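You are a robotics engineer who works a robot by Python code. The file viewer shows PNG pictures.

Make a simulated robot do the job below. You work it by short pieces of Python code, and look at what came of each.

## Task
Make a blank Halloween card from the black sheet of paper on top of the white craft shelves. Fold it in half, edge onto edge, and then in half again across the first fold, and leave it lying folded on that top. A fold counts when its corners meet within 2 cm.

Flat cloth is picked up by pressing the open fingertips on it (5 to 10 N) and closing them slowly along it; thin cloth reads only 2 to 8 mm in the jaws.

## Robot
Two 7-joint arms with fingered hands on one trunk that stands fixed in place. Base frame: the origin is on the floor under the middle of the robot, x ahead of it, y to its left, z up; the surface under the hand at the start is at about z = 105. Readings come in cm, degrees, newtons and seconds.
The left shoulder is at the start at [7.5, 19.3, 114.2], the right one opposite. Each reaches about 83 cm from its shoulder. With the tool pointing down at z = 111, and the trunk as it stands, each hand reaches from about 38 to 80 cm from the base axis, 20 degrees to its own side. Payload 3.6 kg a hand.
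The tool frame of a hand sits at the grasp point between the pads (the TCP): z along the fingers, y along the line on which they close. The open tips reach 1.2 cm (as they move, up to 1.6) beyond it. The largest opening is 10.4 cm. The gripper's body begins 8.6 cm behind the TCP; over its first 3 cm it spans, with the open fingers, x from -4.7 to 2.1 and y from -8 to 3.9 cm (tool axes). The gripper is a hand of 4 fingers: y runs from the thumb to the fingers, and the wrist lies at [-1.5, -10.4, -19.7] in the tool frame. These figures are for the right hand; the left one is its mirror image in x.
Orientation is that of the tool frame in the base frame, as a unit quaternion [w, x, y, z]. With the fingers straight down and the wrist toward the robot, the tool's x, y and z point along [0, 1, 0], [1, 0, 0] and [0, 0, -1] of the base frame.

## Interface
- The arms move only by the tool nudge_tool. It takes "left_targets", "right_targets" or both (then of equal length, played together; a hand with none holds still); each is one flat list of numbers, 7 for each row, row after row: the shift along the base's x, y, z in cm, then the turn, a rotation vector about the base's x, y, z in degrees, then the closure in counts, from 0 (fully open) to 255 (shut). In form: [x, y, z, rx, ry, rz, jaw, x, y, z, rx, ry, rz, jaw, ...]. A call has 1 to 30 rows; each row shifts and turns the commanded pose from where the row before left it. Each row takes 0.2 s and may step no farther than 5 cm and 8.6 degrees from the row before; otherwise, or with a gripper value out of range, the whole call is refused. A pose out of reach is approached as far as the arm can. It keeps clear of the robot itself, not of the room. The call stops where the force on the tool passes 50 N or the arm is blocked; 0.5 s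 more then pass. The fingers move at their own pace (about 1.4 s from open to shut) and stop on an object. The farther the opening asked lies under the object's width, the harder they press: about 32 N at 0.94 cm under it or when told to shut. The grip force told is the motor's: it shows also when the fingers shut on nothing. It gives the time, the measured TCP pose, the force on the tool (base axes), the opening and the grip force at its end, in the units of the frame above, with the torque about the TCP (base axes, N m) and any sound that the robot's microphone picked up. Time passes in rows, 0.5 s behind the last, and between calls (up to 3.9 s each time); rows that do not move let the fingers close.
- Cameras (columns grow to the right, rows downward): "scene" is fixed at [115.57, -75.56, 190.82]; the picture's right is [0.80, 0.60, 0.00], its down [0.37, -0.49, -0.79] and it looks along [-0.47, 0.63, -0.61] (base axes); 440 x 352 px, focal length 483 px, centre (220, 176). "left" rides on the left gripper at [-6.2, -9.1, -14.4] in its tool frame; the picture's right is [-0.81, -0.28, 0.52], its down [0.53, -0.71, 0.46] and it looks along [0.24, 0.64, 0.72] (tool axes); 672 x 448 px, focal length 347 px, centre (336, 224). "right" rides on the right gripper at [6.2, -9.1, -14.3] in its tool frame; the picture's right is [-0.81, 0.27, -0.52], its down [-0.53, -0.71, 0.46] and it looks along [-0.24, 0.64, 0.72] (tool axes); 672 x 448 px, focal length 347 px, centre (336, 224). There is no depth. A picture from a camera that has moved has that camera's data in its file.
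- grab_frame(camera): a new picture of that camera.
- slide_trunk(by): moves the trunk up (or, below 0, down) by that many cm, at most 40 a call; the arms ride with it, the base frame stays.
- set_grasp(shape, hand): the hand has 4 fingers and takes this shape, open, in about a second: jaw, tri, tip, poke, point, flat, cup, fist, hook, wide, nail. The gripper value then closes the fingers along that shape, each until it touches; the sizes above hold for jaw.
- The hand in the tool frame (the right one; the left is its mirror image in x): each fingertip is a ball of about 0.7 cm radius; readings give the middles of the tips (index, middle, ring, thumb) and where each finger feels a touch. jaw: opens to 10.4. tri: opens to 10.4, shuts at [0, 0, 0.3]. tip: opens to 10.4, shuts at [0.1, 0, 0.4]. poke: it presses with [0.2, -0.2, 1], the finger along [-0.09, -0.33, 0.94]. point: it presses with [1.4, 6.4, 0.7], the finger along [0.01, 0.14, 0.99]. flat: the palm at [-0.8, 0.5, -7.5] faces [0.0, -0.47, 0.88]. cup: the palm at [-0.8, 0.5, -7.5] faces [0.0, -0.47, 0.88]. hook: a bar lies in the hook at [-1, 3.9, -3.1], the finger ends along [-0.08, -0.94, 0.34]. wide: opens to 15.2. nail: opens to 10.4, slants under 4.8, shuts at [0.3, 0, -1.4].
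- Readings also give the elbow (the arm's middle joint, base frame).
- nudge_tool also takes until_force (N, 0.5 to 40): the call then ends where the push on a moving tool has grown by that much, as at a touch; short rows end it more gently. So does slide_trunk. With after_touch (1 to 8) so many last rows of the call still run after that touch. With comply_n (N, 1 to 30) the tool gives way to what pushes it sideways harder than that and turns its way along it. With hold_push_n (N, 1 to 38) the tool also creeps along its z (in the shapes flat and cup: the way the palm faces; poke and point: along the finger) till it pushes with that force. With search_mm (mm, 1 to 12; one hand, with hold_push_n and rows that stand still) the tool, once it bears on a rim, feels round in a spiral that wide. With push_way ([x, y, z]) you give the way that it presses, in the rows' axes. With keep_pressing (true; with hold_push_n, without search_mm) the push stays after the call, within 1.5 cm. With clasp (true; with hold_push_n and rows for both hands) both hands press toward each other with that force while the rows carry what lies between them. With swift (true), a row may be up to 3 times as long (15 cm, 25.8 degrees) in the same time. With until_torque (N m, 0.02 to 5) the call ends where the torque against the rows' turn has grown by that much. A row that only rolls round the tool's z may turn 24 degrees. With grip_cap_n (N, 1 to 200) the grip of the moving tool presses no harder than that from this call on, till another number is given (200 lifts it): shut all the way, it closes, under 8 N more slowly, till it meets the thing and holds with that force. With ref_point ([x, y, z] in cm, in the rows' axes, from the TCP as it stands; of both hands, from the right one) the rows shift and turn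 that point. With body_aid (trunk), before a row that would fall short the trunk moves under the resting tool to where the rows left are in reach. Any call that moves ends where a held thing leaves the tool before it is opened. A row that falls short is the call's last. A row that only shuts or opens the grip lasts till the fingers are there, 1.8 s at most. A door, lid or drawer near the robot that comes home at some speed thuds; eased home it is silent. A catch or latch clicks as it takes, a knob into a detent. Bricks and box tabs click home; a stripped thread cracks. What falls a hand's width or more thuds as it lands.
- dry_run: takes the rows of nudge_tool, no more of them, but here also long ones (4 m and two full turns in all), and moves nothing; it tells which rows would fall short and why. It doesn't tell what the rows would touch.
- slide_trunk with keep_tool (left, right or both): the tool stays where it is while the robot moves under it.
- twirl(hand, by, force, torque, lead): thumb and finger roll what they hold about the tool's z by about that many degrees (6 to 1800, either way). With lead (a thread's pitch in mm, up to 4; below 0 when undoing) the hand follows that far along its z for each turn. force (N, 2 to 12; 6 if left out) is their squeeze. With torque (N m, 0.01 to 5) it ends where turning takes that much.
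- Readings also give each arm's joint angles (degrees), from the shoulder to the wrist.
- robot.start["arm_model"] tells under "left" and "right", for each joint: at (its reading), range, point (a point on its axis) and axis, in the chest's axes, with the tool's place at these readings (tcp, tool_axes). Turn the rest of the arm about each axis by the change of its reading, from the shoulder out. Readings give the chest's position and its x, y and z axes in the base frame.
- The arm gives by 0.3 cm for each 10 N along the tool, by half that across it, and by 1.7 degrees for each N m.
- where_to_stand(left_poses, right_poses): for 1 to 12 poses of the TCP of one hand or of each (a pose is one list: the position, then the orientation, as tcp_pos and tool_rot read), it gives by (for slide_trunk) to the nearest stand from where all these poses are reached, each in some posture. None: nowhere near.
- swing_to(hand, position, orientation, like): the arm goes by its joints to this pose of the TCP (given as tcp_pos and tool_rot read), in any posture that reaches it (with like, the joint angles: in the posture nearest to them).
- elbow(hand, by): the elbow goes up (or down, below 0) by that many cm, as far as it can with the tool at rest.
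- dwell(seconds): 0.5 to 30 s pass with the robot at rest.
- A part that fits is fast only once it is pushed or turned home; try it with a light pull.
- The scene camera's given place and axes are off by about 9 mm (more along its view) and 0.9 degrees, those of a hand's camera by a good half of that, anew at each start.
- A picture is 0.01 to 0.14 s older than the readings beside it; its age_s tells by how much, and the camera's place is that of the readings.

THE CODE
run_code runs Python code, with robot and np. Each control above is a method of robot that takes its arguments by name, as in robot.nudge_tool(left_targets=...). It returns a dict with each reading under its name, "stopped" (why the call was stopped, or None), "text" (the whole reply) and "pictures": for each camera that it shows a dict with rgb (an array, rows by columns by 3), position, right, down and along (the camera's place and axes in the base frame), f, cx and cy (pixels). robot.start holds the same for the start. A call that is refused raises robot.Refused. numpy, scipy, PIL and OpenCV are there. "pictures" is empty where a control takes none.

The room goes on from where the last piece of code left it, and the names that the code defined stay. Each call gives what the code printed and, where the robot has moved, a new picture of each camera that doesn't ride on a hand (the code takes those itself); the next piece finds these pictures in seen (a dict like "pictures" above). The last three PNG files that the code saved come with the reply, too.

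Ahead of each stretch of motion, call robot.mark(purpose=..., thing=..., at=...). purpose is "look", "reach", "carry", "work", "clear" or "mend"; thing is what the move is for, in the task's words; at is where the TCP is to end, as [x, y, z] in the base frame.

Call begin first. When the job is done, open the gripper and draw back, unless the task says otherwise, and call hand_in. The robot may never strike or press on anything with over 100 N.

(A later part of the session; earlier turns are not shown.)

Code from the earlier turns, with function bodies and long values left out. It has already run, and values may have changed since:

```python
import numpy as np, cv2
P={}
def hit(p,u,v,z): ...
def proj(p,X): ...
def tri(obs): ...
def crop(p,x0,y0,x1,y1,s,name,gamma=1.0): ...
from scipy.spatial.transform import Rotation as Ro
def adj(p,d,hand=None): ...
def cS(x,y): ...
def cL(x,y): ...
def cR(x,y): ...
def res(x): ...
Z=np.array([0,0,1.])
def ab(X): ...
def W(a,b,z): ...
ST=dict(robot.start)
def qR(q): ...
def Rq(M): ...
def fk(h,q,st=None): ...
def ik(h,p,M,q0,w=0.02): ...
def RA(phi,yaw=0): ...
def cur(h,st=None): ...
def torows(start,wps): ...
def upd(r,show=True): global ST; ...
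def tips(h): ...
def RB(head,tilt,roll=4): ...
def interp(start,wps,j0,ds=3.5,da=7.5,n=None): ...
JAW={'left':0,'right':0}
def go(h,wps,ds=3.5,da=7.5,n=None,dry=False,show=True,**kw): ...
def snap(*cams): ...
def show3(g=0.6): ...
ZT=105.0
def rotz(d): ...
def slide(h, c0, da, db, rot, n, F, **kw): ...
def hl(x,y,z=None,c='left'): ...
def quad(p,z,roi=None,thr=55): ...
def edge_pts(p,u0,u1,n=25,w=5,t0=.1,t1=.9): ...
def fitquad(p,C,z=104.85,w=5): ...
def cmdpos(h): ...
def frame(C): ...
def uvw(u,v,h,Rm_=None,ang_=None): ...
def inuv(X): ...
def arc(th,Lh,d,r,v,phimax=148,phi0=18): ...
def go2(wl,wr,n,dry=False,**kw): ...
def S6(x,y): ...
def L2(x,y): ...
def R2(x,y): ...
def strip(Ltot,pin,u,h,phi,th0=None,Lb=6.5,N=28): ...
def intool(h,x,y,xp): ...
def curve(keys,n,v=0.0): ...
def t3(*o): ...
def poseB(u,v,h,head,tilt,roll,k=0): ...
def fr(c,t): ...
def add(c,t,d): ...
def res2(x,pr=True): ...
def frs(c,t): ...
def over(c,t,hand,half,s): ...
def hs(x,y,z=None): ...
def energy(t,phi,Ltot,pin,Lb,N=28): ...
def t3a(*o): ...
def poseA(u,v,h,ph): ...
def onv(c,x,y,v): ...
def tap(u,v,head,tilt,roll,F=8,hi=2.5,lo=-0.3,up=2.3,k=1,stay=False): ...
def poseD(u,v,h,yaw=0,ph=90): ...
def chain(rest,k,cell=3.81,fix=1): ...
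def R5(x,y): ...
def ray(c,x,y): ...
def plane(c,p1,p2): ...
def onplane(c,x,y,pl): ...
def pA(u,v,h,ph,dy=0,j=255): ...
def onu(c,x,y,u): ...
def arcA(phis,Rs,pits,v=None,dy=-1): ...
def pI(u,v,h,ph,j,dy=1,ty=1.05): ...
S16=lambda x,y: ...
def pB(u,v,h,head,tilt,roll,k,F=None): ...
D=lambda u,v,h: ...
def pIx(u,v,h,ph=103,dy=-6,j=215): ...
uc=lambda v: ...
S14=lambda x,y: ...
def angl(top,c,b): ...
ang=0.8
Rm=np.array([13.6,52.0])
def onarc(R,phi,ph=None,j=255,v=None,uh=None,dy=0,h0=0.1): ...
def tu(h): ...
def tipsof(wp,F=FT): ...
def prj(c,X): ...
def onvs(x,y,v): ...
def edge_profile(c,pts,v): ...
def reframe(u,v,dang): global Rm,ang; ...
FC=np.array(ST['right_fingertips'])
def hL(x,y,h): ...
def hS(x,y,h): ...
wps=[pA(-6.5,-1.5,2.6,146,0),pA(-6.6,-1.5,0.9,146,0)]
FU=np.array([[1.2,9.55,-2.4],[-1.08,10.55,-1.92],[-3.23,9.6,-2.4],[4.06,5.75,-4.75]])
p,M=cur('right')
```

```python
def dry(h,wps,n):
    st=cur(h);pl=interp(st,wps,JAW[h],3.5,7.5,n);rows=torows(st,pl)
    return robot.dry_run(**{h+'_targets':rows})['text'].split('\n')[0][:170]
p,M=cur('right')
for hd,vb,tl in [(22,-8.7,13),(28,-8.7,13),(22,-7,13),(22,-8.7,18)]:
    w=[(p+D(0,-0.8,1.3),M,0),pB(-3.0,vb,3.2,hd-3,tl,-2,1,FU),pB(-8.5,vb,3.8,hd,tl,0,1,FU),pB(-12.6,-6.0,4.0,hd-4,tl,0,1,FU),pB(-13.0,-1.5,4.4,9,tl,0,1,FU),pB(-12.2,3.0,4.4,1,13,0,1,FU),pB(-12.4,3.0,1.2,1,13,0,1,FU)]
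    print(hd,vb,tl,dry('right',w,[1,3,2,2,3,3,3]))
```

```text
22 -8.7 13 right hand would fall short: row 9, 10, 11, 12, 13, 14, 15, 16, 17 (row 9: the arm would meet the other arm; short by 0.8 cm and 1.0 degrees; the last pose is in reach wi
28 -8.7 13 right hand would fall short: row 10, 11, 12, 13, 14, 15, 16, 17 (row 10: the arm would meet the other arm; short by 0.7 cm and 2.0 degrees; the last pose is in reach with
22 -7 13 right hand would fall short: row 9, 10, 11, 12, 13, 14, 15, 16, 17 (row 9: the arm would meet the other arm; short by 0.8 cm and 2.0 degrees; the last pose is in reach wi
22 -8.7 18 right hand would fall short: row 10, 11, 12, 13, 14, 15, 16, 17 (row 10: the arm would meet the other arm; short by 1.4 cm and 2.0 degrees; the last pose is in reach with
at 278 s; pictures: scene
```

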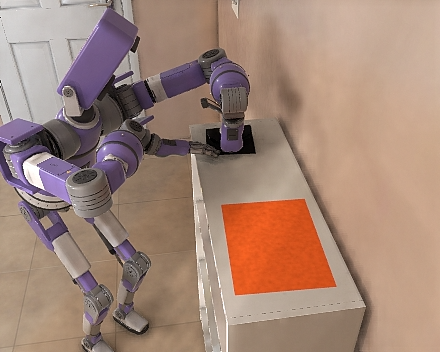

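```python
print(ST['left_elbow'],ST['right_elbow'])
p,M=cur('right')
def path(hd1,hd2,u,v,tl,ro,k=1,u1=-13):
    return [(p+D(0,-0.8,1.3),M,0),pB(-3.0,-8.7,3.2,19,13,-2,1,FU),pB(-8.5,-8.7,3.8,20,13,0,1,FU),pB(u1,-6.0,3.6,hd1,tl,ro,1,FU),pB(u1,-2.5,3.8,hd2,tl,ro,1,FU),pB(u,v,4.0,hd2,tl,ro,k,FU),pB(u,v,1.0,hd2,tl,ro,k,FU)]
for args in [(12,5,-12.4,3,12,0),(12,0,-12.4,3,12,0),(8,-2,-12.4,3,12,0),(14,8,-12.4,3,10,0),(12,5,-12.4,3,10,-6),(12,5,-12.4,3,10,6),(12,5,-12.4,0,10,0)]:
    w=path(*args);print(args,dry('right',w,[1,3,2,2,2,3,3]))
    print('   cam',np.round(w[-1][0]+w[-1][1]@np.array([6.2,-9.1,-14.3]),1),np.round(w[3][0]+w[3][1]@np.array([6.2,-9.1,-14.3]),1))
```

```text
[27.52, 41.58, 123.02] [38.73, -22.36, 118.32]
(12, 5, -12.4, 3, 12, 0) right hand would fall short: row 6, 7, 8 (row 6: the arm would meet the robot's body; short by 0.5 cm and 0.0 degrees; the last pose is in reach with the trunk moved by 5
   cam [ 19.2  27.  112.5] [ 13.1  19.4 115.1]
(12, 0, -12.4, 3, 12, 0) right hand would fall short: row 6, 7, 8 (row 6: the arm would meet the robot's body; short by 0.5 cm and 0.0 degrees; the last pose is in reach with the trunk moved by 5
   cam [ 18.4  28.9 112.5] [ 13.1  19.4 115.1]
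(8, -2, -12.4, 3, 12, 0) right hand would fall short: row 6, 7, 8 (row 6: the arm would meet the robot's body; short by 0.5 cm and 0.0 degrees; the last pose is in reach with the trunk moved by 1
   cam [ 18.1  29.6 112.5] [ 12.2  20.8 115.1]
(14, 8, -12.4, 3, 10, 0) right hand would fall short: row 6, 7, 8 (row 6: the arm would meet the robot's body; short by 0.5 cm and 0.0 degrees; another posture of the arm reaches the last pose; w
   cam [ 19.6  25.7 111.7] [ 13.4  18.6 114.3]
(12, 5, -12.4, 3, 10, -6) right hand would fall short: row 6, 7, 8 (row 6: the arm would meet the robot's body; short by 0.5 cm and 0.0 degrees; the last pose is in reach with the trunk moved by 5
   cam [ 18.6  27.2 110.9] [ 12.5  19.6 113.5]
(12, 5, -12.4, 3, 10, 6) right hand would fall short: row 6, 7, 8 (row 6: the arm would meet the robot's body; short by 0.5 cm and 0.0 degrees; the last pose is in reach with the trunk moved by 5
   cam [ 19.5  26.4 112.4] [ 13.4  18.8 115. ]
(12, 5, -12.4, 0, 10, 0) right hand would fall short: row 6, 7, 8 (row 6: the arm would meet the robot's body; short by 0.5 cm and 0.0 degrees; the last pose is in reach with the trunk moved by -
   cam [ 16.7  25.  111.7] [ 12.9  19.2 114.3]
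at 278 s; pictures: scene
```

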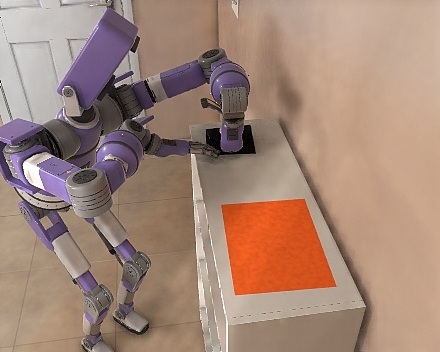

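```python
p,M=cur('right')
def path2(P2,P3,P4,tl=11,ro=0):
    return [(p+D(0,-0.8,1.3),M,0),pB(-2.8,-8.5,3.0,19,13,-2,1,FU),pB(*P2,tl,ro,1,FU),pB(*P3,tl,ro,1,FU),pB(*P4,tl,ro,1,FU),pB(-12.1,3,4.2,3,11,0,1,FU),pB(-12.4,3,1.0,3,11,0,1,FU)]
for args in [((-7.5,-8.4,3.8,24),(-11.3,-5.5,4.2,16),(-12.4,-1.5,4.2,7)),((-7.5,-8.4,3.8,24),(-11.3,-6,4.0,20),(-12.4,-2,4.2,9)),((-7,-8.4,4.2,22),(-11,-4.5,4.6,12),(-12.2,-1,4.2,5))]:
    w=path2(*args);print(args,dry('right',w,[1,3,2,2,2,3,3]))
```

```text
((-7.5, -8.4, 3.8, 24), (-11.3, -5.5, 4.2, 16), (-12.4, -1.5, 4.2, 7)) right hand would fall short: row 9, 10, 11, 12, 13, 14, 15, 16 (row 9: the arm would meet the other arm; short by 1.3 cm and 3.0 degrees; the last pose is in reach with t
((-7.5, -8.4, 3.8, 24), (-11.3, -6, 4.0, 20), (-12.4, -2, 4.2, 9)) right hand would fall short: row 10, 11, 12, 13, 14, 15, 16 (row 10: the arm would meet the other arm; short by 2.5 cm and 5.0 degrees; the last pose is in reach with the
((-7, -8.4, 4.2, 22), (-11, -4.5, 4.6, 12), (-12.2, -1, 4.2, 5)) right hand would fall short: row 9, 10, 14, 15, 16 (row 9: the arm would meet the other arm; short by 2.1 cm and 4.0 degrees; the last pose is in reach with the trunk mov
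at 278 s; pictures: scene
```

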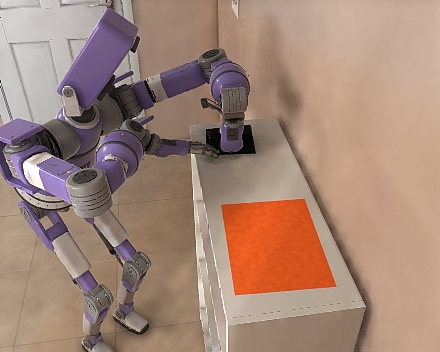

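```python
def path3(P2,P3,P4,P5,P6,tl=11,ro=0):
    p,M=cur('right')
    return [(p+D(0,-0.8,1.3),M,0),pB(-2.8,-8.5,3.0,19,13,-2,1,FU)]+[pB(*q,tl,ro,1,FU) for q in (P2,P3,P4,P5,P6)]
for args in [((-8.5,-8.3,3.7,24),(-13,-5.3,3.8,14),(-13.3,-1.5,4.0,5),(-12.5,3,4.2,2),(-12.5,3,1.0,2)),
             ((-8.5,-8.3,3.7,26),(-13.2,-5.3,3.8,17),(-13.5,-1.5,4.0,6),(-12.4,3,4.2,2),(-12.4,3,1.0,2)),
             ((-8.5,-8.0,3.7,24),(-12.8,-4.8,3.8,11),(-13.0,-1.5,4.0,3),(-12.2,3,4.2,0),(-12.3,3,1.0,0))]:
    w=path3(*args);print(args,dry('right',w,[1,3,2,2,2,3,3]))
```

```text
((-8.5, -8.3, 3.7, 24), (-13, -5.3, 3.8, 14), (-13.3, -1.5, 4.0, 5), (-12.5, 3, 4.2, 2), (-12.5, 3, 1.0, 2)) right hand would fall short: row 7, 8 (row 7: the arm would meet the robot's body; short by 2.6 cm and 4.0 degrees; the last pose is in reach with the trunk moved by 5.0 
((-8.5, -8.3, 3.7, 26), (-13.2, -5.3, 3.8, 17), (-13.5, -1.5, 4.0, 6), (-12.4, 3, 4.2, 2), (-12.4, 3, 1.0, 2)) right hand would fall short: row 7, 9, 10 (row 7: the arm would meet the robot's body; short by 1.3 cm and 2.0 degrees; the last pose is in reach with the trunk moved by 
((-8.5, -8.0, 3.7, 24), (-12.8, -4.8, 3.8, 11), (-13.0, -1.5, 4.0, 3), (-12.2, 3, 4.2, 0), (-12.3, 3, 1.0, 0)) right hand would fall short: row 7, 8 (row 7: the arm would meet the robot's body; short by 2.5 cm and 5.0 degrees; the last pose is in reach with the trunk moved by 5.0
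at 278 s; pictures: scene
```

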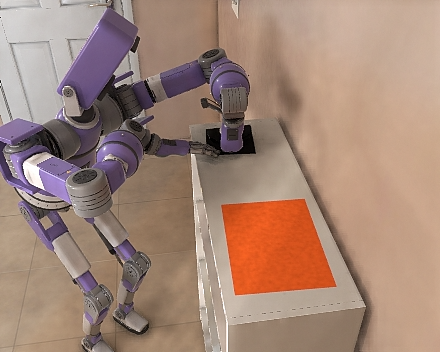

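```python
def path4(L):
    p,M=cur('right')
    return [(p+D(0,-0.8,1.3),M,0),pB(-2.8,-8.5,3.0,19,13,-2,1,FU)]+[pB(*q,1,FU) for q in L]
E=[(-13.2,-1.0,4.1,4,12,2),(-12.3,3,4.2,1,11,0),(-12.4,3,1.0,1,11,0)]
for L in [[(-8.5,-8.3,3.9,24,18,6),(-13,-5.3,4.0,15,20,10)]+E,
          [(-8.5,-8.3,3.9,24,10,-6),(-13,-5.3,4.0,15,8,-10)]+E,
          [(-8.5,-8.3,3.9,24,22,0),(-13,-5.3,4.0,15,26,0)]+E,
          [(-8.5,-8.3,3.9,24,12,8),(-13,-5.3,4.0,15,12,14)]+E,
          [(-9,-8.0,3.9,27,11,0),(-13.6,-4.8,4.0,19,11,0),(-14,-1.0,4.1,7,12,2)]+E[1:]]:
    w=path4(L);print(L[:2],dry('right',w,[1,3,2,2,3,3,3]))
```

```text
[(-8.5, -8.3, 3.9, 24, 18, 6), (-13, -5.3, 4.0, 15, 20, 10)] right hand would fall short: row 10, 11, 16, 17 (row 10: the arm would meet the other arm; short by 1.8 cm and 5.0 degrees; the last pose is in reach with the trunk moved
[(-8.5, -8.3, 3.9, 24, 10, -6), (-13, -5.3, 4.0, 15, 8, -10)] right hand would fall short: row 6, 7, 8 (row 6: the arm would meet the robot's body; short by 1.1 cm and 2.0 degrees; the last pose is in reach with the trunk moved by 5
[(-8.5, -8.3, 3.9, 24, 22, 0), (-13, -5.3, 4.0, 15, 26, 0)] right hand would fall short: row 9, 10, 11, 15, 16, 17 (row 9: the arm would meet the other arm; short by 0.6 cm and 2.0 degrees; the last pose is in reach with the trunk
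[(-8.5, -8.3, 3.9, 24, 12, 8), (-13, -5.3, 4.0, 15, 12, 14)] right hand would fall short: row 10, 11, 15, 16, 17 (row 10: the arm would meet the other arm; short by 1.6 cm and 5.0 degrees; the last pose is in reach with the trunk m
[(-9, -8.0, 3.9, 27, 11, 0), (-13.6, -4.8, 4.0, 19, 11, 0)] right hand would fall short: row 9, 10, 11, 12, 13, 14, 15, 16, 17 (row 9: the arm would meet the other arm; short by 1.4 cm and 4.0 degrees; the last pose is in reach wi
at 278 s; pictures: scene
```

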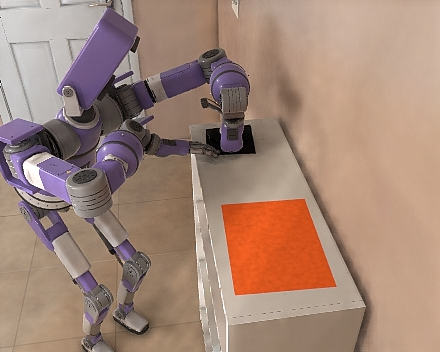

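```python
am=robot.start['arm_model']
for h in ['left','right']:
    J=am[h]
    print(h,J if not isinstance(J,dict) else {k:(v if k in('tcp',) else '...') for k,v in J.items()})
try:
    for h in ['left','right']:
        print([j['range'] for j in am[h]['joints']])
except Exception as e: print(e, str(am['left'])[:1500])
def pq(wp):
    q=Ro.from_matrix(wp[1]).as_quat();return [float(x) for x in wp[0]]+[float(q[3]),float(q[0]),float(q[1]),float(q[2])]
L=[pq(pA(-6.6,-1.5,1.5,146,0)),pq(pA(1.0,-1.5,1.4,146,0))]
R=[pq(pB(-8.5,-8.3,3.9,20,12,0,1,FU)),pq(pB(-13,-5.3,4.0,12,12,0,1,FU)),pq(pB(-12.4,3,1.0,2,11,0,1,FU)),pq(pB(-2.3,-5.8,0.7,12,13,-3,0,FU))]
print(robot.where_to_stand(left_poses=L,right_poses=R)['text'])
print(ST['chest position'])
```

```text
left {'at': '...', 'range': '...', 'point': '...', 'axis': '...', 'slides': '...', 'tcp': [9.75, 40.21, 24.37], 'tool_axes': '...'}
right {'at': '...', 'range': '...', 'point': '...', 'axis': '...', 'slides': '...', 'tcp': [34.35, 7.16, 27.02], 'tool_axes': '...'}
'joints' {'at': [72.34, 121.24, 12.42, 97.34, 123.98, -101.79, 12.98], 'range': [[-66.0, 170.0], [-23.0, 147.0], [-147.0, 147.0], [2.0, 144.0], [-164.0, 164.0], [-115.0, 115.0], [-172.0, 172.0]], 'point': [[2.0, 12.46, 0.0], [2.0, 19.26, 0.0], [-2.63, 27.26, 1.47], [-13.07, 45.61, 7.79], [-12.76, 46.02, 17.44], [-9.18, 41.71, 36.2], [-4.11, 41.71, 34.06]], 'axis': [[0.0, -1.0, 0.0], [0.3034, 0.0, 0.9529], [0.4942, -0.855, -0.1574], [0.8609, 0.5065, -0.0483], [-0.1832, 0.2199, -0.9582], [-0.0875, -0.9744, -0.2069], [-0.9211, 0.0, 0.3893]], 'slides': [False, False, False, False, False, False, False], 'tcp': [9.75, 40.21, 24.37], 'tool_axes': [[0.0, 1.0, -0.0001], [0.8652, 0.0, 0.5014], [0.5014, 0.0, -0.8652]]}
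by: None
[5.68, -0.07, 114.72]
at 278 s; pictures: scene
```

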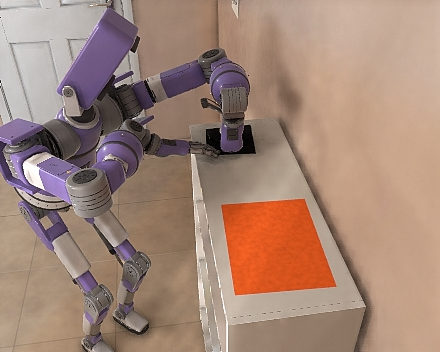

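```python
for ph,dy in [(146,0),(140,0),(134,0),(146,7),(146,-7)]:
    w=[pA(-6,-1.5,3.5,ph,dy),pA(-1,-1.5,4,ph,dy),pA(1.0,-1.5,1.5,ph,dy)]
    print(ph,dy,dry('left',w,[2,3,2]))
for Rr in R: print(robot.where_to_stand(right_poses=[Rr])['text'])
for Ll in L: print(robot.where_to_stand(left_poses=[Ll])['text'])
```

```text
146 0 every row is in reach
140 0 every row is in reach
134 0 every row is in reach
146 7 every row is in reach
146 -7 every row is in reach
by: 10.0
by: None
by: 10.0
by: 0.0
by: 0.0
by: 0.0
at 278 s; pictures: scene
```

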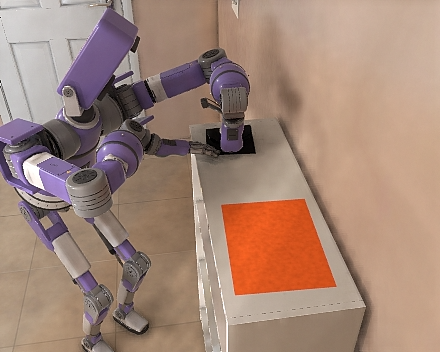

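```python
def rigid(pose,Rm0,a0,Rm1,a1):
    p,M=pose[:2];Rr=rotz(a1-a0)
    return (W(Rm1[0],Rm1[1],ZT)+Rr@(p-W(Rm0[0],Rm0[1],ZT)),Rr@M)
Rm0,ang0=Rm.copy(),ang
def trial(Rm1,a1,hd=3):
    global Rm,ang
    sl,sr=cur('left'),cur('right')
    l1=rigid(sl,Rm0,ang0,Rm1,a1)+(255,);r1=rigid(sr,Rm0,ang0,Rm1,a1)+(0,)
    Rm,ang=np.array(Rm1),a1
    wr=[r1,(r1[0]+D(0,-0.8,1.3),r1[1],0)]+[pB(*q,1,FU) for q in [(-2.8,-8.7,3.0,13,13,-2),(-8.5,-8.7,3.7,14,12,0),(-12.6,-5.5,3.8,9,12,0),(-12.8,-1.5,4.0,4,12,0),(-12.1,3,4.2,hd,11,0),(-12.4,3,1.0,hd,11,0)]]
    nr=[4,1,2,2,2,2,3,3]
    pl=interp(sl,[l1],255,n=[4]);pr=interp(sr,wr,0,n=nr)
    while len(pl)<len(pr): pl.append(pl[-1])
    t=robot.dry_run(left_targets=torows(sl,pl),right_targets=torows(sr,pr))['text'].split('\n')[0][:200]
    t2=dry('left',[l1,pA(-6,-1.5,3.5,146,0),pA(-1,-1.5,4,146,0),pA(1.0,-1.5,1.5,146,0)],[3,2,3,2])
    Rm,ang=Rm0.copy(),ang0
    print(Rm1,a1,t,'|',t2)
for Rm1,a1 in [((16.5,51.5),1),((17.5,52),2),((18.5,52),3),((17,53),4)]: trial(Rm1,a1)
```

```text
(16.5, 51.5) 1 every row is in reach | every row is in reach
(17.5, 52) 2 every row is in reach | every row is in reach
(18.5, 52) 3 every row is in reach | every row is in reach
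(17, 53) 4 every row is in reach | every row is in reach
at 278 s; pictures: scene
```

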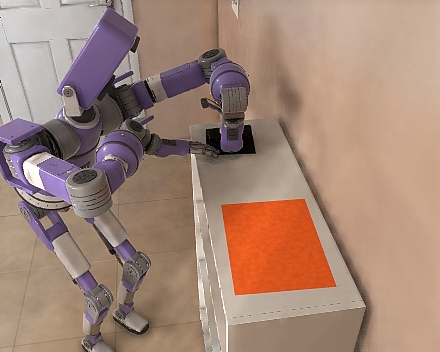

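```python
Rm1,a1=np.array([17.0,51.5]),2.0
sl,sr=cur('left'),cur('right')
wl=[(sl[0]-Z*0.1,sl[1],255)];wr=[(sr[0]+Z*0.25,sr[1],0)]
for s in [0.2,0.5,0.8,1.0]:
    Rs=Rm0+(Rm1-Rm0)*s;as_=ang0+(a1-ang0)*s
    wl.append(rigid(wl[0],Rm0,ang0,Rs,as_)+(255,));wr.append(rigid(wr[0],Rm0,ang0,Rs,as_)+(0,))
robot.mark(purpose='mend',thing='black sheet of paper',at=[float(x) for x in wl[-1][0]])
r=go2(wl,wr,([1,2,2,2,2],[1,2,2,2,2]))
Rm,ang=Rm1.copy(),a1
print(tu('left'));print(tu('right'))
show3()
```

```text
t 279.9 stopped: None
left abz [ 10.69  50.11 106.41] F [ 3.25 -1.84  2.9 ] gap 0.61 grip 4.5 q [149.0, 45.7, -108.0, 91.8, 109.8, -111.1, 0.6]
right abz [ 18.1   37.65 100.32] F [-3.18 -0.64  9.8 ] gap 9.6 grip 0.1 q [128.3, 22.9, -91.5, 129.2, -131.7, 55.1, -117.9]
[[-6.29 -1.3   0.74]
 [-1.98 -0.34  4.78]
 [-1.62  1.34  5.39]
 [-7.17 -1.12  2.11]]
[[ -2.55  -5.92   0.67]
 [ -0.79  -4.4    0.59]
 [  1.63  -4.98   0.7 ]
 [ -4.66 -10.89   1.25]]
at 280 s; pictures: scene, s.png, l.png, r.png
```

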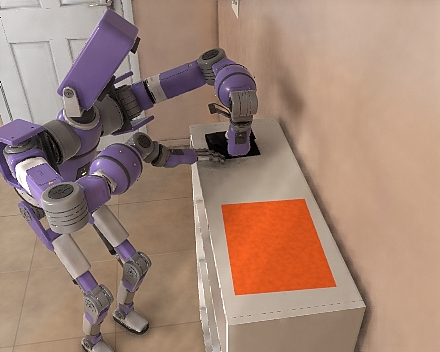

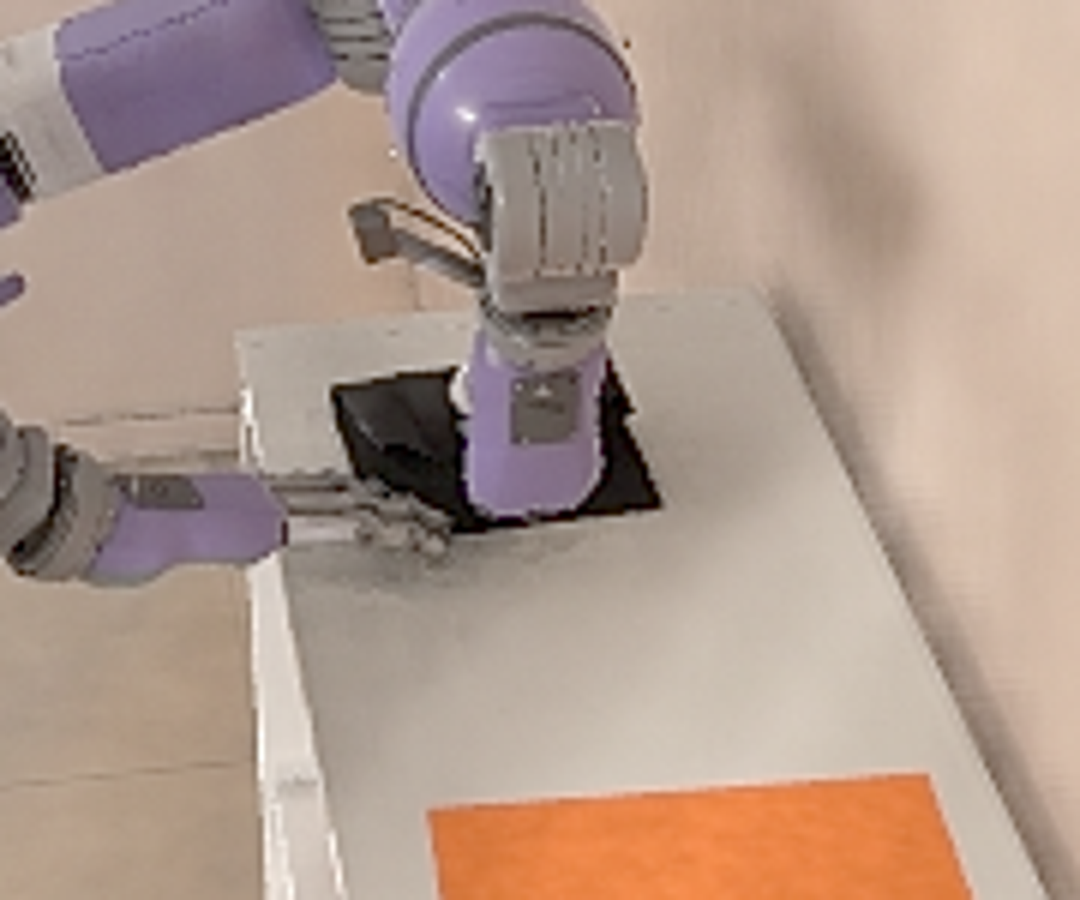

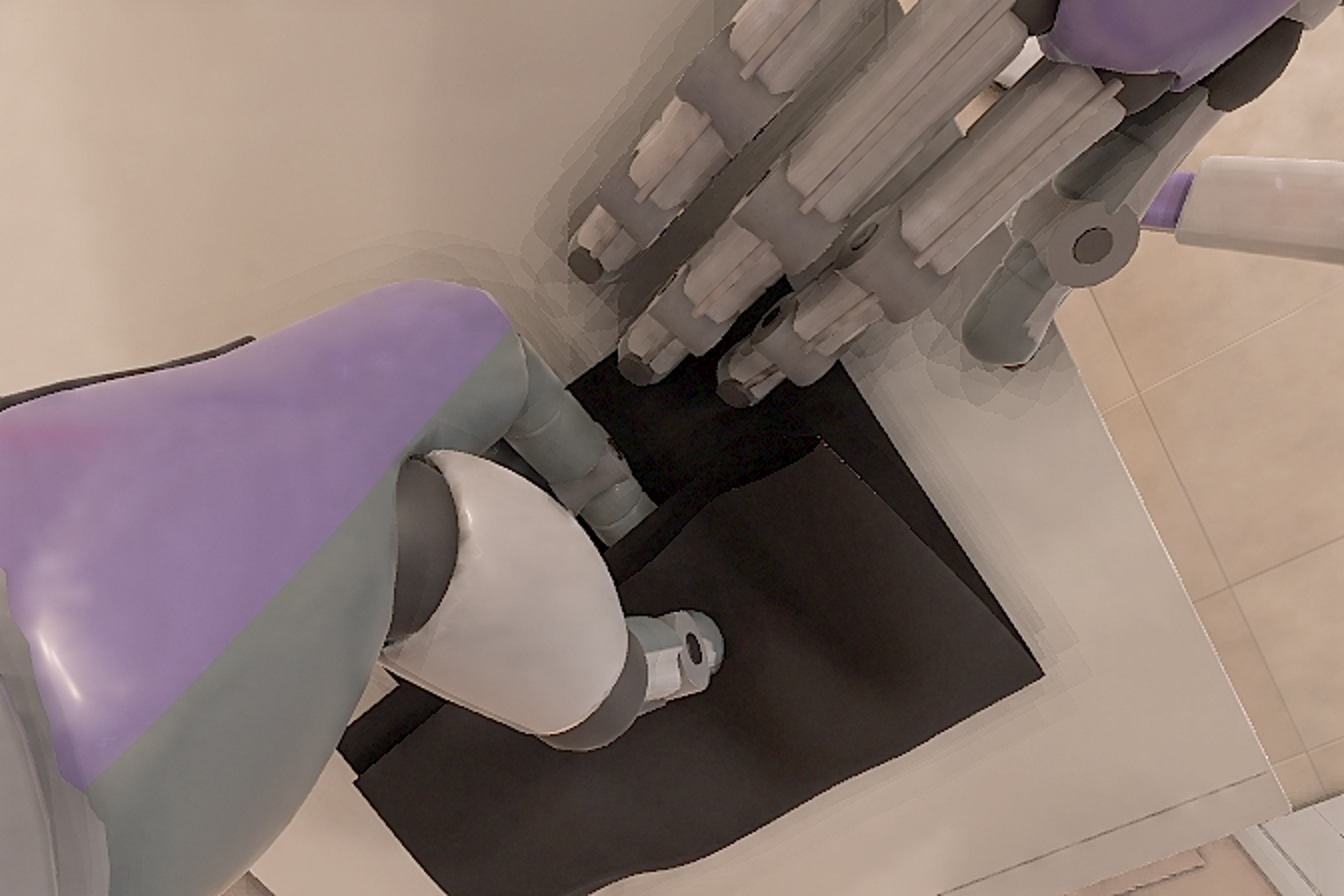

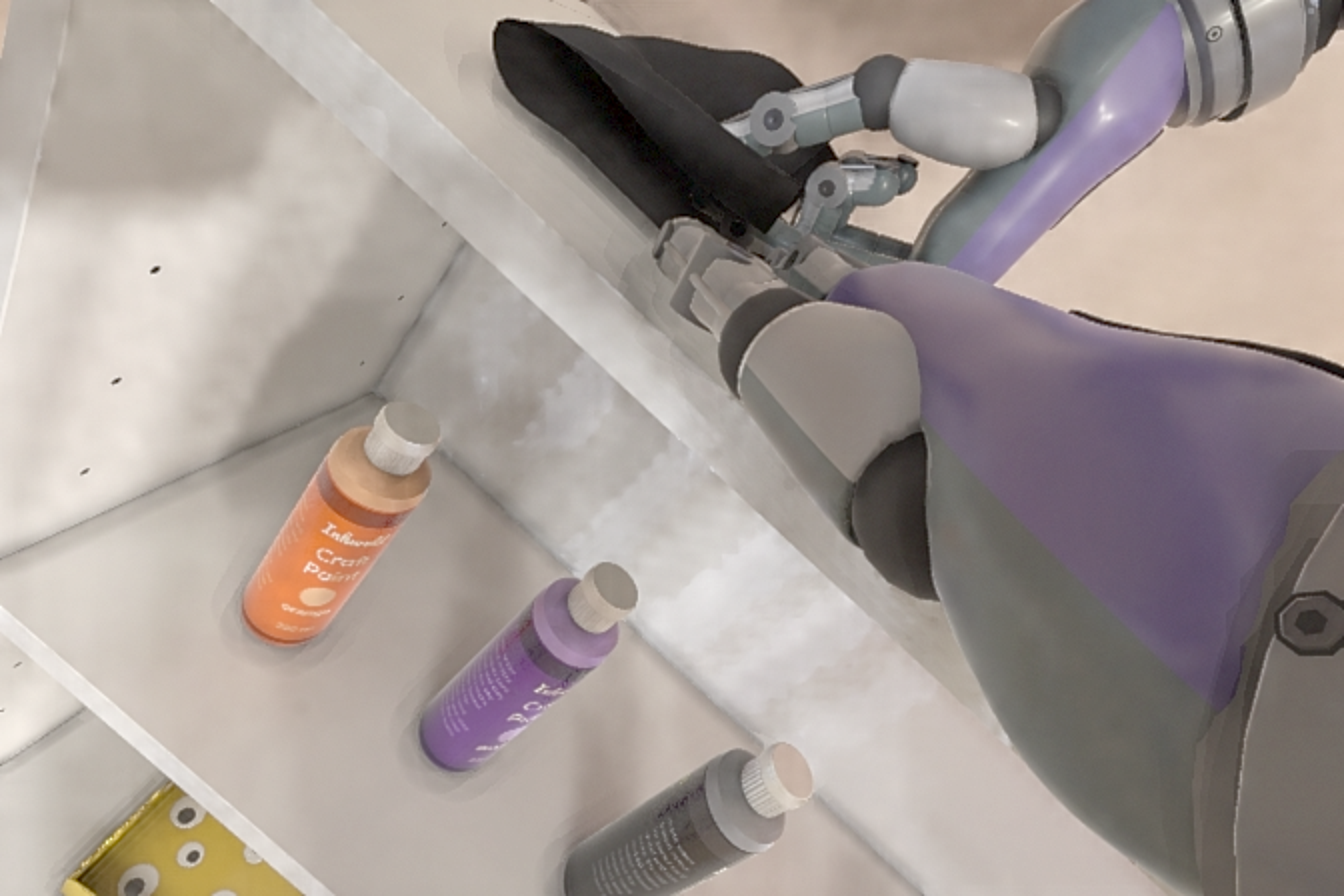

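```python
print('base edge',hL(567,386,0.1),hL(617,349,0.1),hS(662,508,0),hS(455,533,0),'near edge',hL(842,362,0),hL(940,518,0))
print('nose sil',[hL(x,y,1.5) for x,y in [(1045,676),(940,732),(840,781),(760,825),(700,857),(640,872)]])
p,M=cur('left')
robot.mark(purpose='mend',thing='black sheet of paper',at=[float(x) for x in p])
r=upd(robot.nudge_tool(left_targets=[0,0,0,0,0,0,255]*3,hold_push_n=6,push_way=[0,0,-1],keep_pressing=True))
p,M=cur('right')
wr=[(p+D(0,-0.5,1.4),M,0)]+[pB(*q,1,FU) for q in [(-2.8,-8.9,3.2,13,13,-2),(-8.5,-9.0,4.0,14,12,0),(-12.9,-5.5,4.2,9,12,0),(-13.0,-1.5,4.5,4,12,0),(-12.4,3,4.6,2,11,0)]]
nr=[2,2,2,2,2,2]
print(dry('right',wr,nr))
robot.mark(purpose='mend',thing='black sheet of paper',at=[float(x) for x in wr[-1][0]])
r=go('right',wr,n=nr)
print(tu('left'));print(tu('right'))
show3()
```

```text
base edge [-0.46 -1.85  0.1 ] [-0.43 -3.44  0.1 ] [-0.63  7.19  0.  ] [-0.52 -3.68  0.  ] near edge [-3.8  -7.71  0.  ] [-8.74 -7.67  0.  ]
nose sil [array([-13.19,  -7.71,   1.5 ]), array([-13.37,  -4.69,   1.5 ]), array([-13.42,  -1.63,   1.5 ]), array([-13.62,   1.1 ,   1.5 ]), array([-13.74,   3.27,   1.5 ]), array([-13.31,   5.15,   1.5 ])]
t 281.1 stopped: None
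left abz [ 10.71  50.1  106.38] F [ 2.69 -0.99  5.1 ] gap 0.61 grip 4.2 q [148.9, 45.7, -108.0, 91.9, 109.7, -111.0, 0.6]
right abz [ 18.17  37.72 100.46] F [-3.82  1.13 12.4 ] gap 0.02 grip 0.1 q [128.5, 22.9, -91.5, 129.1, -131.2, 54.7, -118.4]
every row is in reach
t 283.8 stopped: None
left abz [ 10.71  50.16 106.19] F [-0.35  0.35  4.9 ] gap 0.51 grip 4.4 q [148.1, 45.9, -108.1, 92.3, 109.2, -110.2, 0.7]
right abz [  4.31  44.4  103.9 ] F [ 0.21 -0.21  0.2 ] gap 9.6 grip 0.1 q [139.6, -10.6, -89.8, 107.4, -124.1, 67.6, -96.6]
[[-6.38 -1.34  0.7 ]
 [-1.9  -0.32  4.64]
 [-1.61  1.38  5.18]
 [-7.22 -1.04  1.9 ]]
[[-14.33   2.06   3.62]
 [-12.06   3.14   3.41]
 [ -9.89   2.19   3.58]
 [-17.18  -2.31   4.82]]
at 284 s; pictures: scene, s.png, l.png, r.png
```

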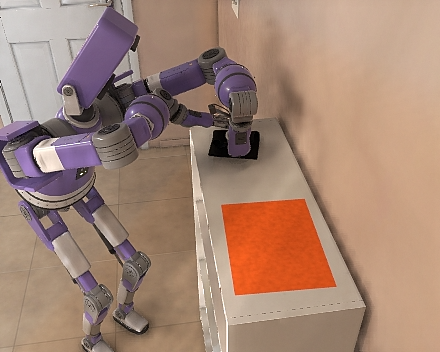

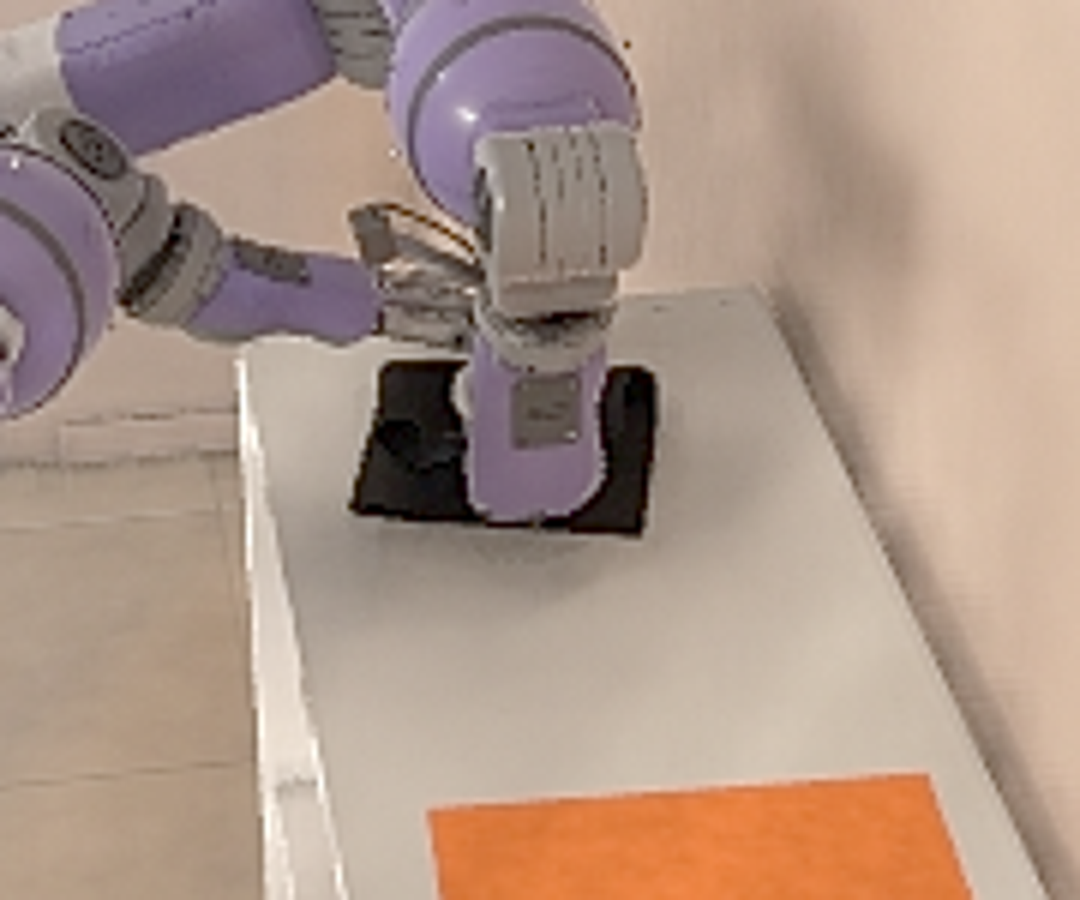

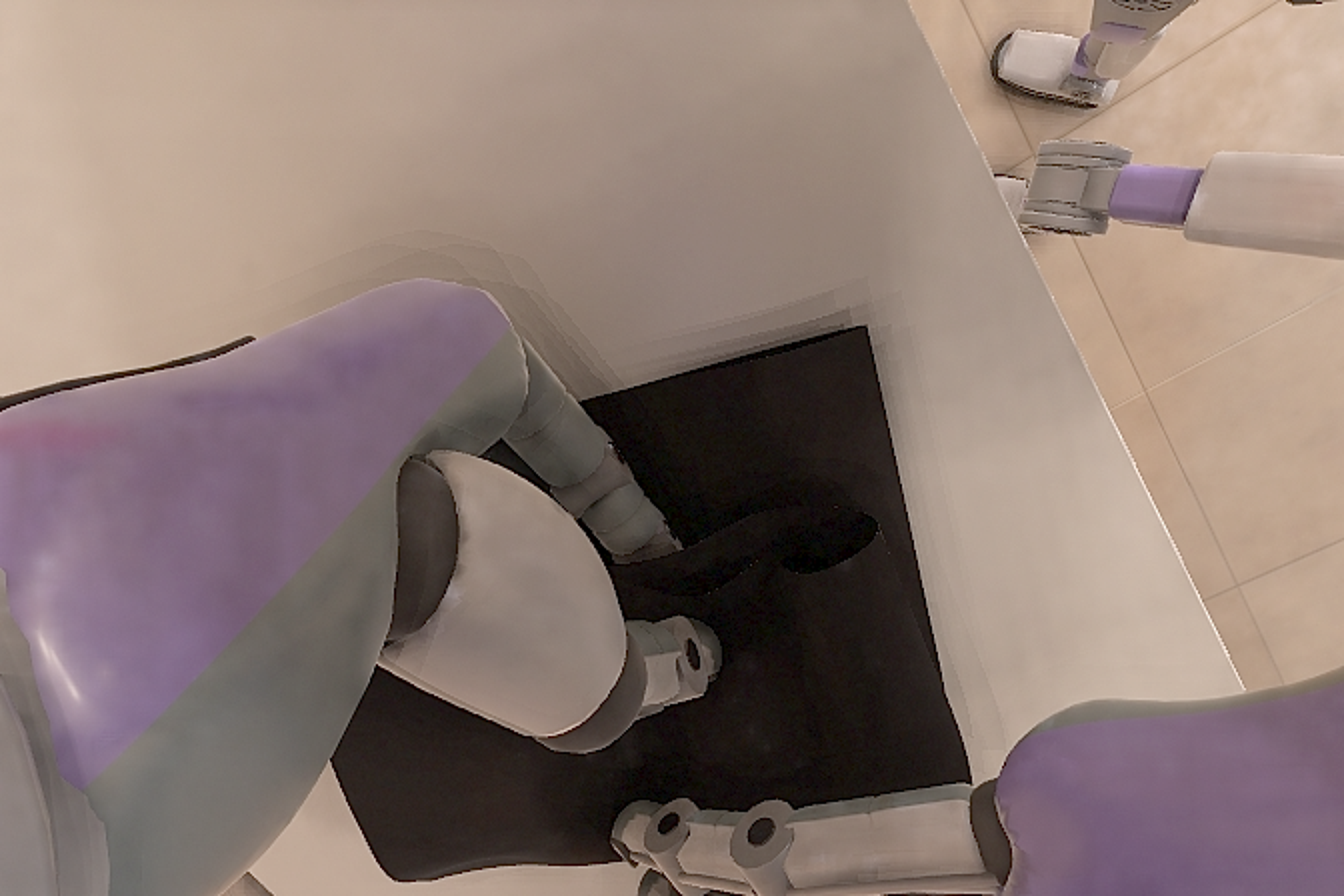

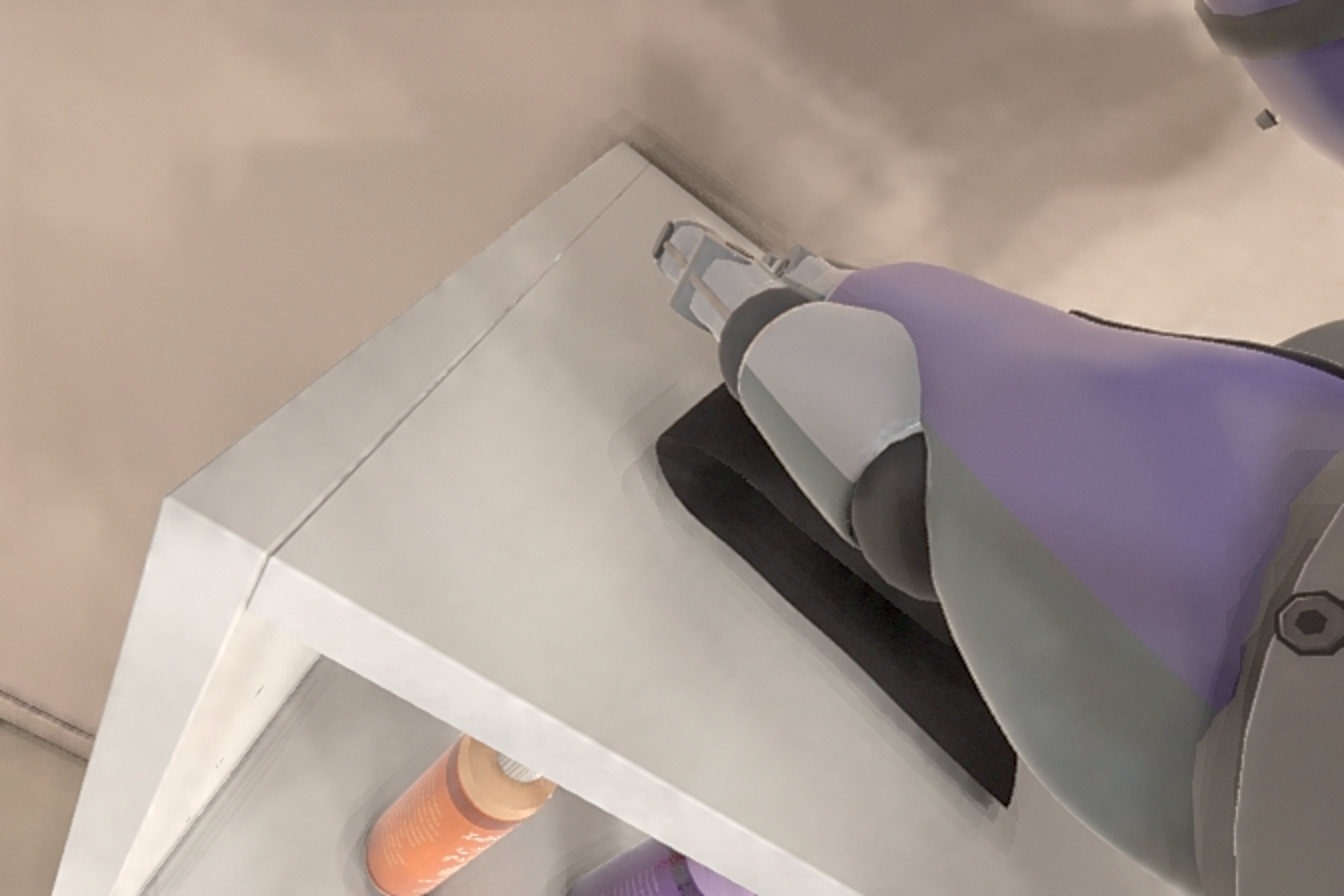

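```python
print('base near corner',t3(L2(867,325),R2(1008,808)), t3(L2(867,325),S6(349,510)))
print('base edge',hL(584,401,0.5),hS(642,535,0),hS(570,531,0))
print('near edge',hL(905,500,0.4),hL(940,670,0.3))
print('nose near',t3(R2(657,445),S6(382,363)))
print('nose far',t3(L2(398,881),S6(652,368)))
print('flap near corner',t3(L2(878,527),S6(372,432)))
print('sil',[hL(x,y,1.8) for x,y in [(398,881),(500,866),(610,862)]],[hL(x,y,3.5) for x,y in [(332,760),(375,668)]])
crop(P['left'],150,140,520,448,3.5,'l.png',0.35)
crop(P['scene'],195,110,275,170,14,'s.png',0.4)
crop(P['right'],310,180,530,420,4.5,'r.png',0.4)
```

```text
base near corner (array([-3.08, -8.35,  0.37]), [array([-0.3,  0.6]), array([0.3, 0.6])]) (array([-3.14, -8.54,  0.26]), [array([ 3.4, -1.2]), array([0.5, 0.1])])
base edge [-0.77 -1.93  0.5 ] [1.48 5.6  0.  ] [0.43 2.09 0.  ]
near edge [-7.33 -6.95  0.4 ] [-12.29  -5.25   0.3 ]
nose near (array([-15.2 ,  -4.8 ,   1.27]), [array([-0.2,  0.8]), array([ 0. , -0.1])])
nose far (array([-7.39,  8.22,  4.27]), [array([ 0.7, -2.4]), array([ 0.1, -0.3])])
flap near corner (array([-6.48, -6.53,  2.63]), [array([ 7.7, -2.8]), array([1.1, 0. ])])
sil [array([-9.21, 11.52,  1.8 ]), array([-10.36,   8.41,   1.8 ]), array([-11.91,   5.51,   1.8 ])] [array([-4.13,  7.97,  3.5 ]), array([-2.73,  5.11,  3.5 ])]
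Traceback (most recent call last):
  File "code171", line 8, in <module>
    crop(P['left'],150,140,520,448,3.5,'l.png',0.35)
    ~~~~^^^^^^^^^^^^^^^^^^^^^^^^^^^^^^^^^^^^^^^^^^^^
  File "code3", line 4, in crop
    Image.fromarray(a).resize(((x1-x0)*s,(y1-y0)*s),Image.BICUBIC).save(name)
    ~~~~~~~~~~~~~~~~~~~~~~~~~^^^^^^^^^^^^^^^^^^^^^^^^^^^^^^^^^^^^^
TypeError: 'float' object cannot be interpreted as an integer
at 284 s; pictures: none, as the robot has not moved
```

```python
crop(P['left'],150,140,520,448,4,'l.png',0.35)
crop(P['scene'],195,110,275,170,14,'s.png',0.4)
crop(P['right'],310,180,530,420,4,'r.png',0.4)
print('near prof',[np.round(inuv(onplane(P['right'],x/2,y/2,uvw(-3.08,-8.35,0),D(0.32,0.95,0))),2) for x,y in [(1008,808),(850,655),(720,540),(670,490),(656,452),(670,438),(720,462),(850,570),(945,640)]] if 'onplane' in globals() else '')
```

```text
Traceback (most recent call last):
  File "code172", line 4, in <module>
    print('near prof',[np.round(inuv(onplane(P['right'],x/2,y/2,uvw(-3.08,-8.35,0),D(0.32,0.95,0))),2) for x,y in [(1008,808),(850,655),(720,540),(670,490),(656,452),(670,438),(720,462),(850,570),(945,640)]] if 'onplane' in globals() else '')
                                     ~~~~~~~^^^^^^^^^^^^^^^^^^^^^^^^^^^^^^^^^^^^^^^^^^^^^^^^^^^^^^
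TypeError: onplane() takes 4 positional arguments but 5 were given
at 284 s; pictures: l.png, s.png, r.png
```

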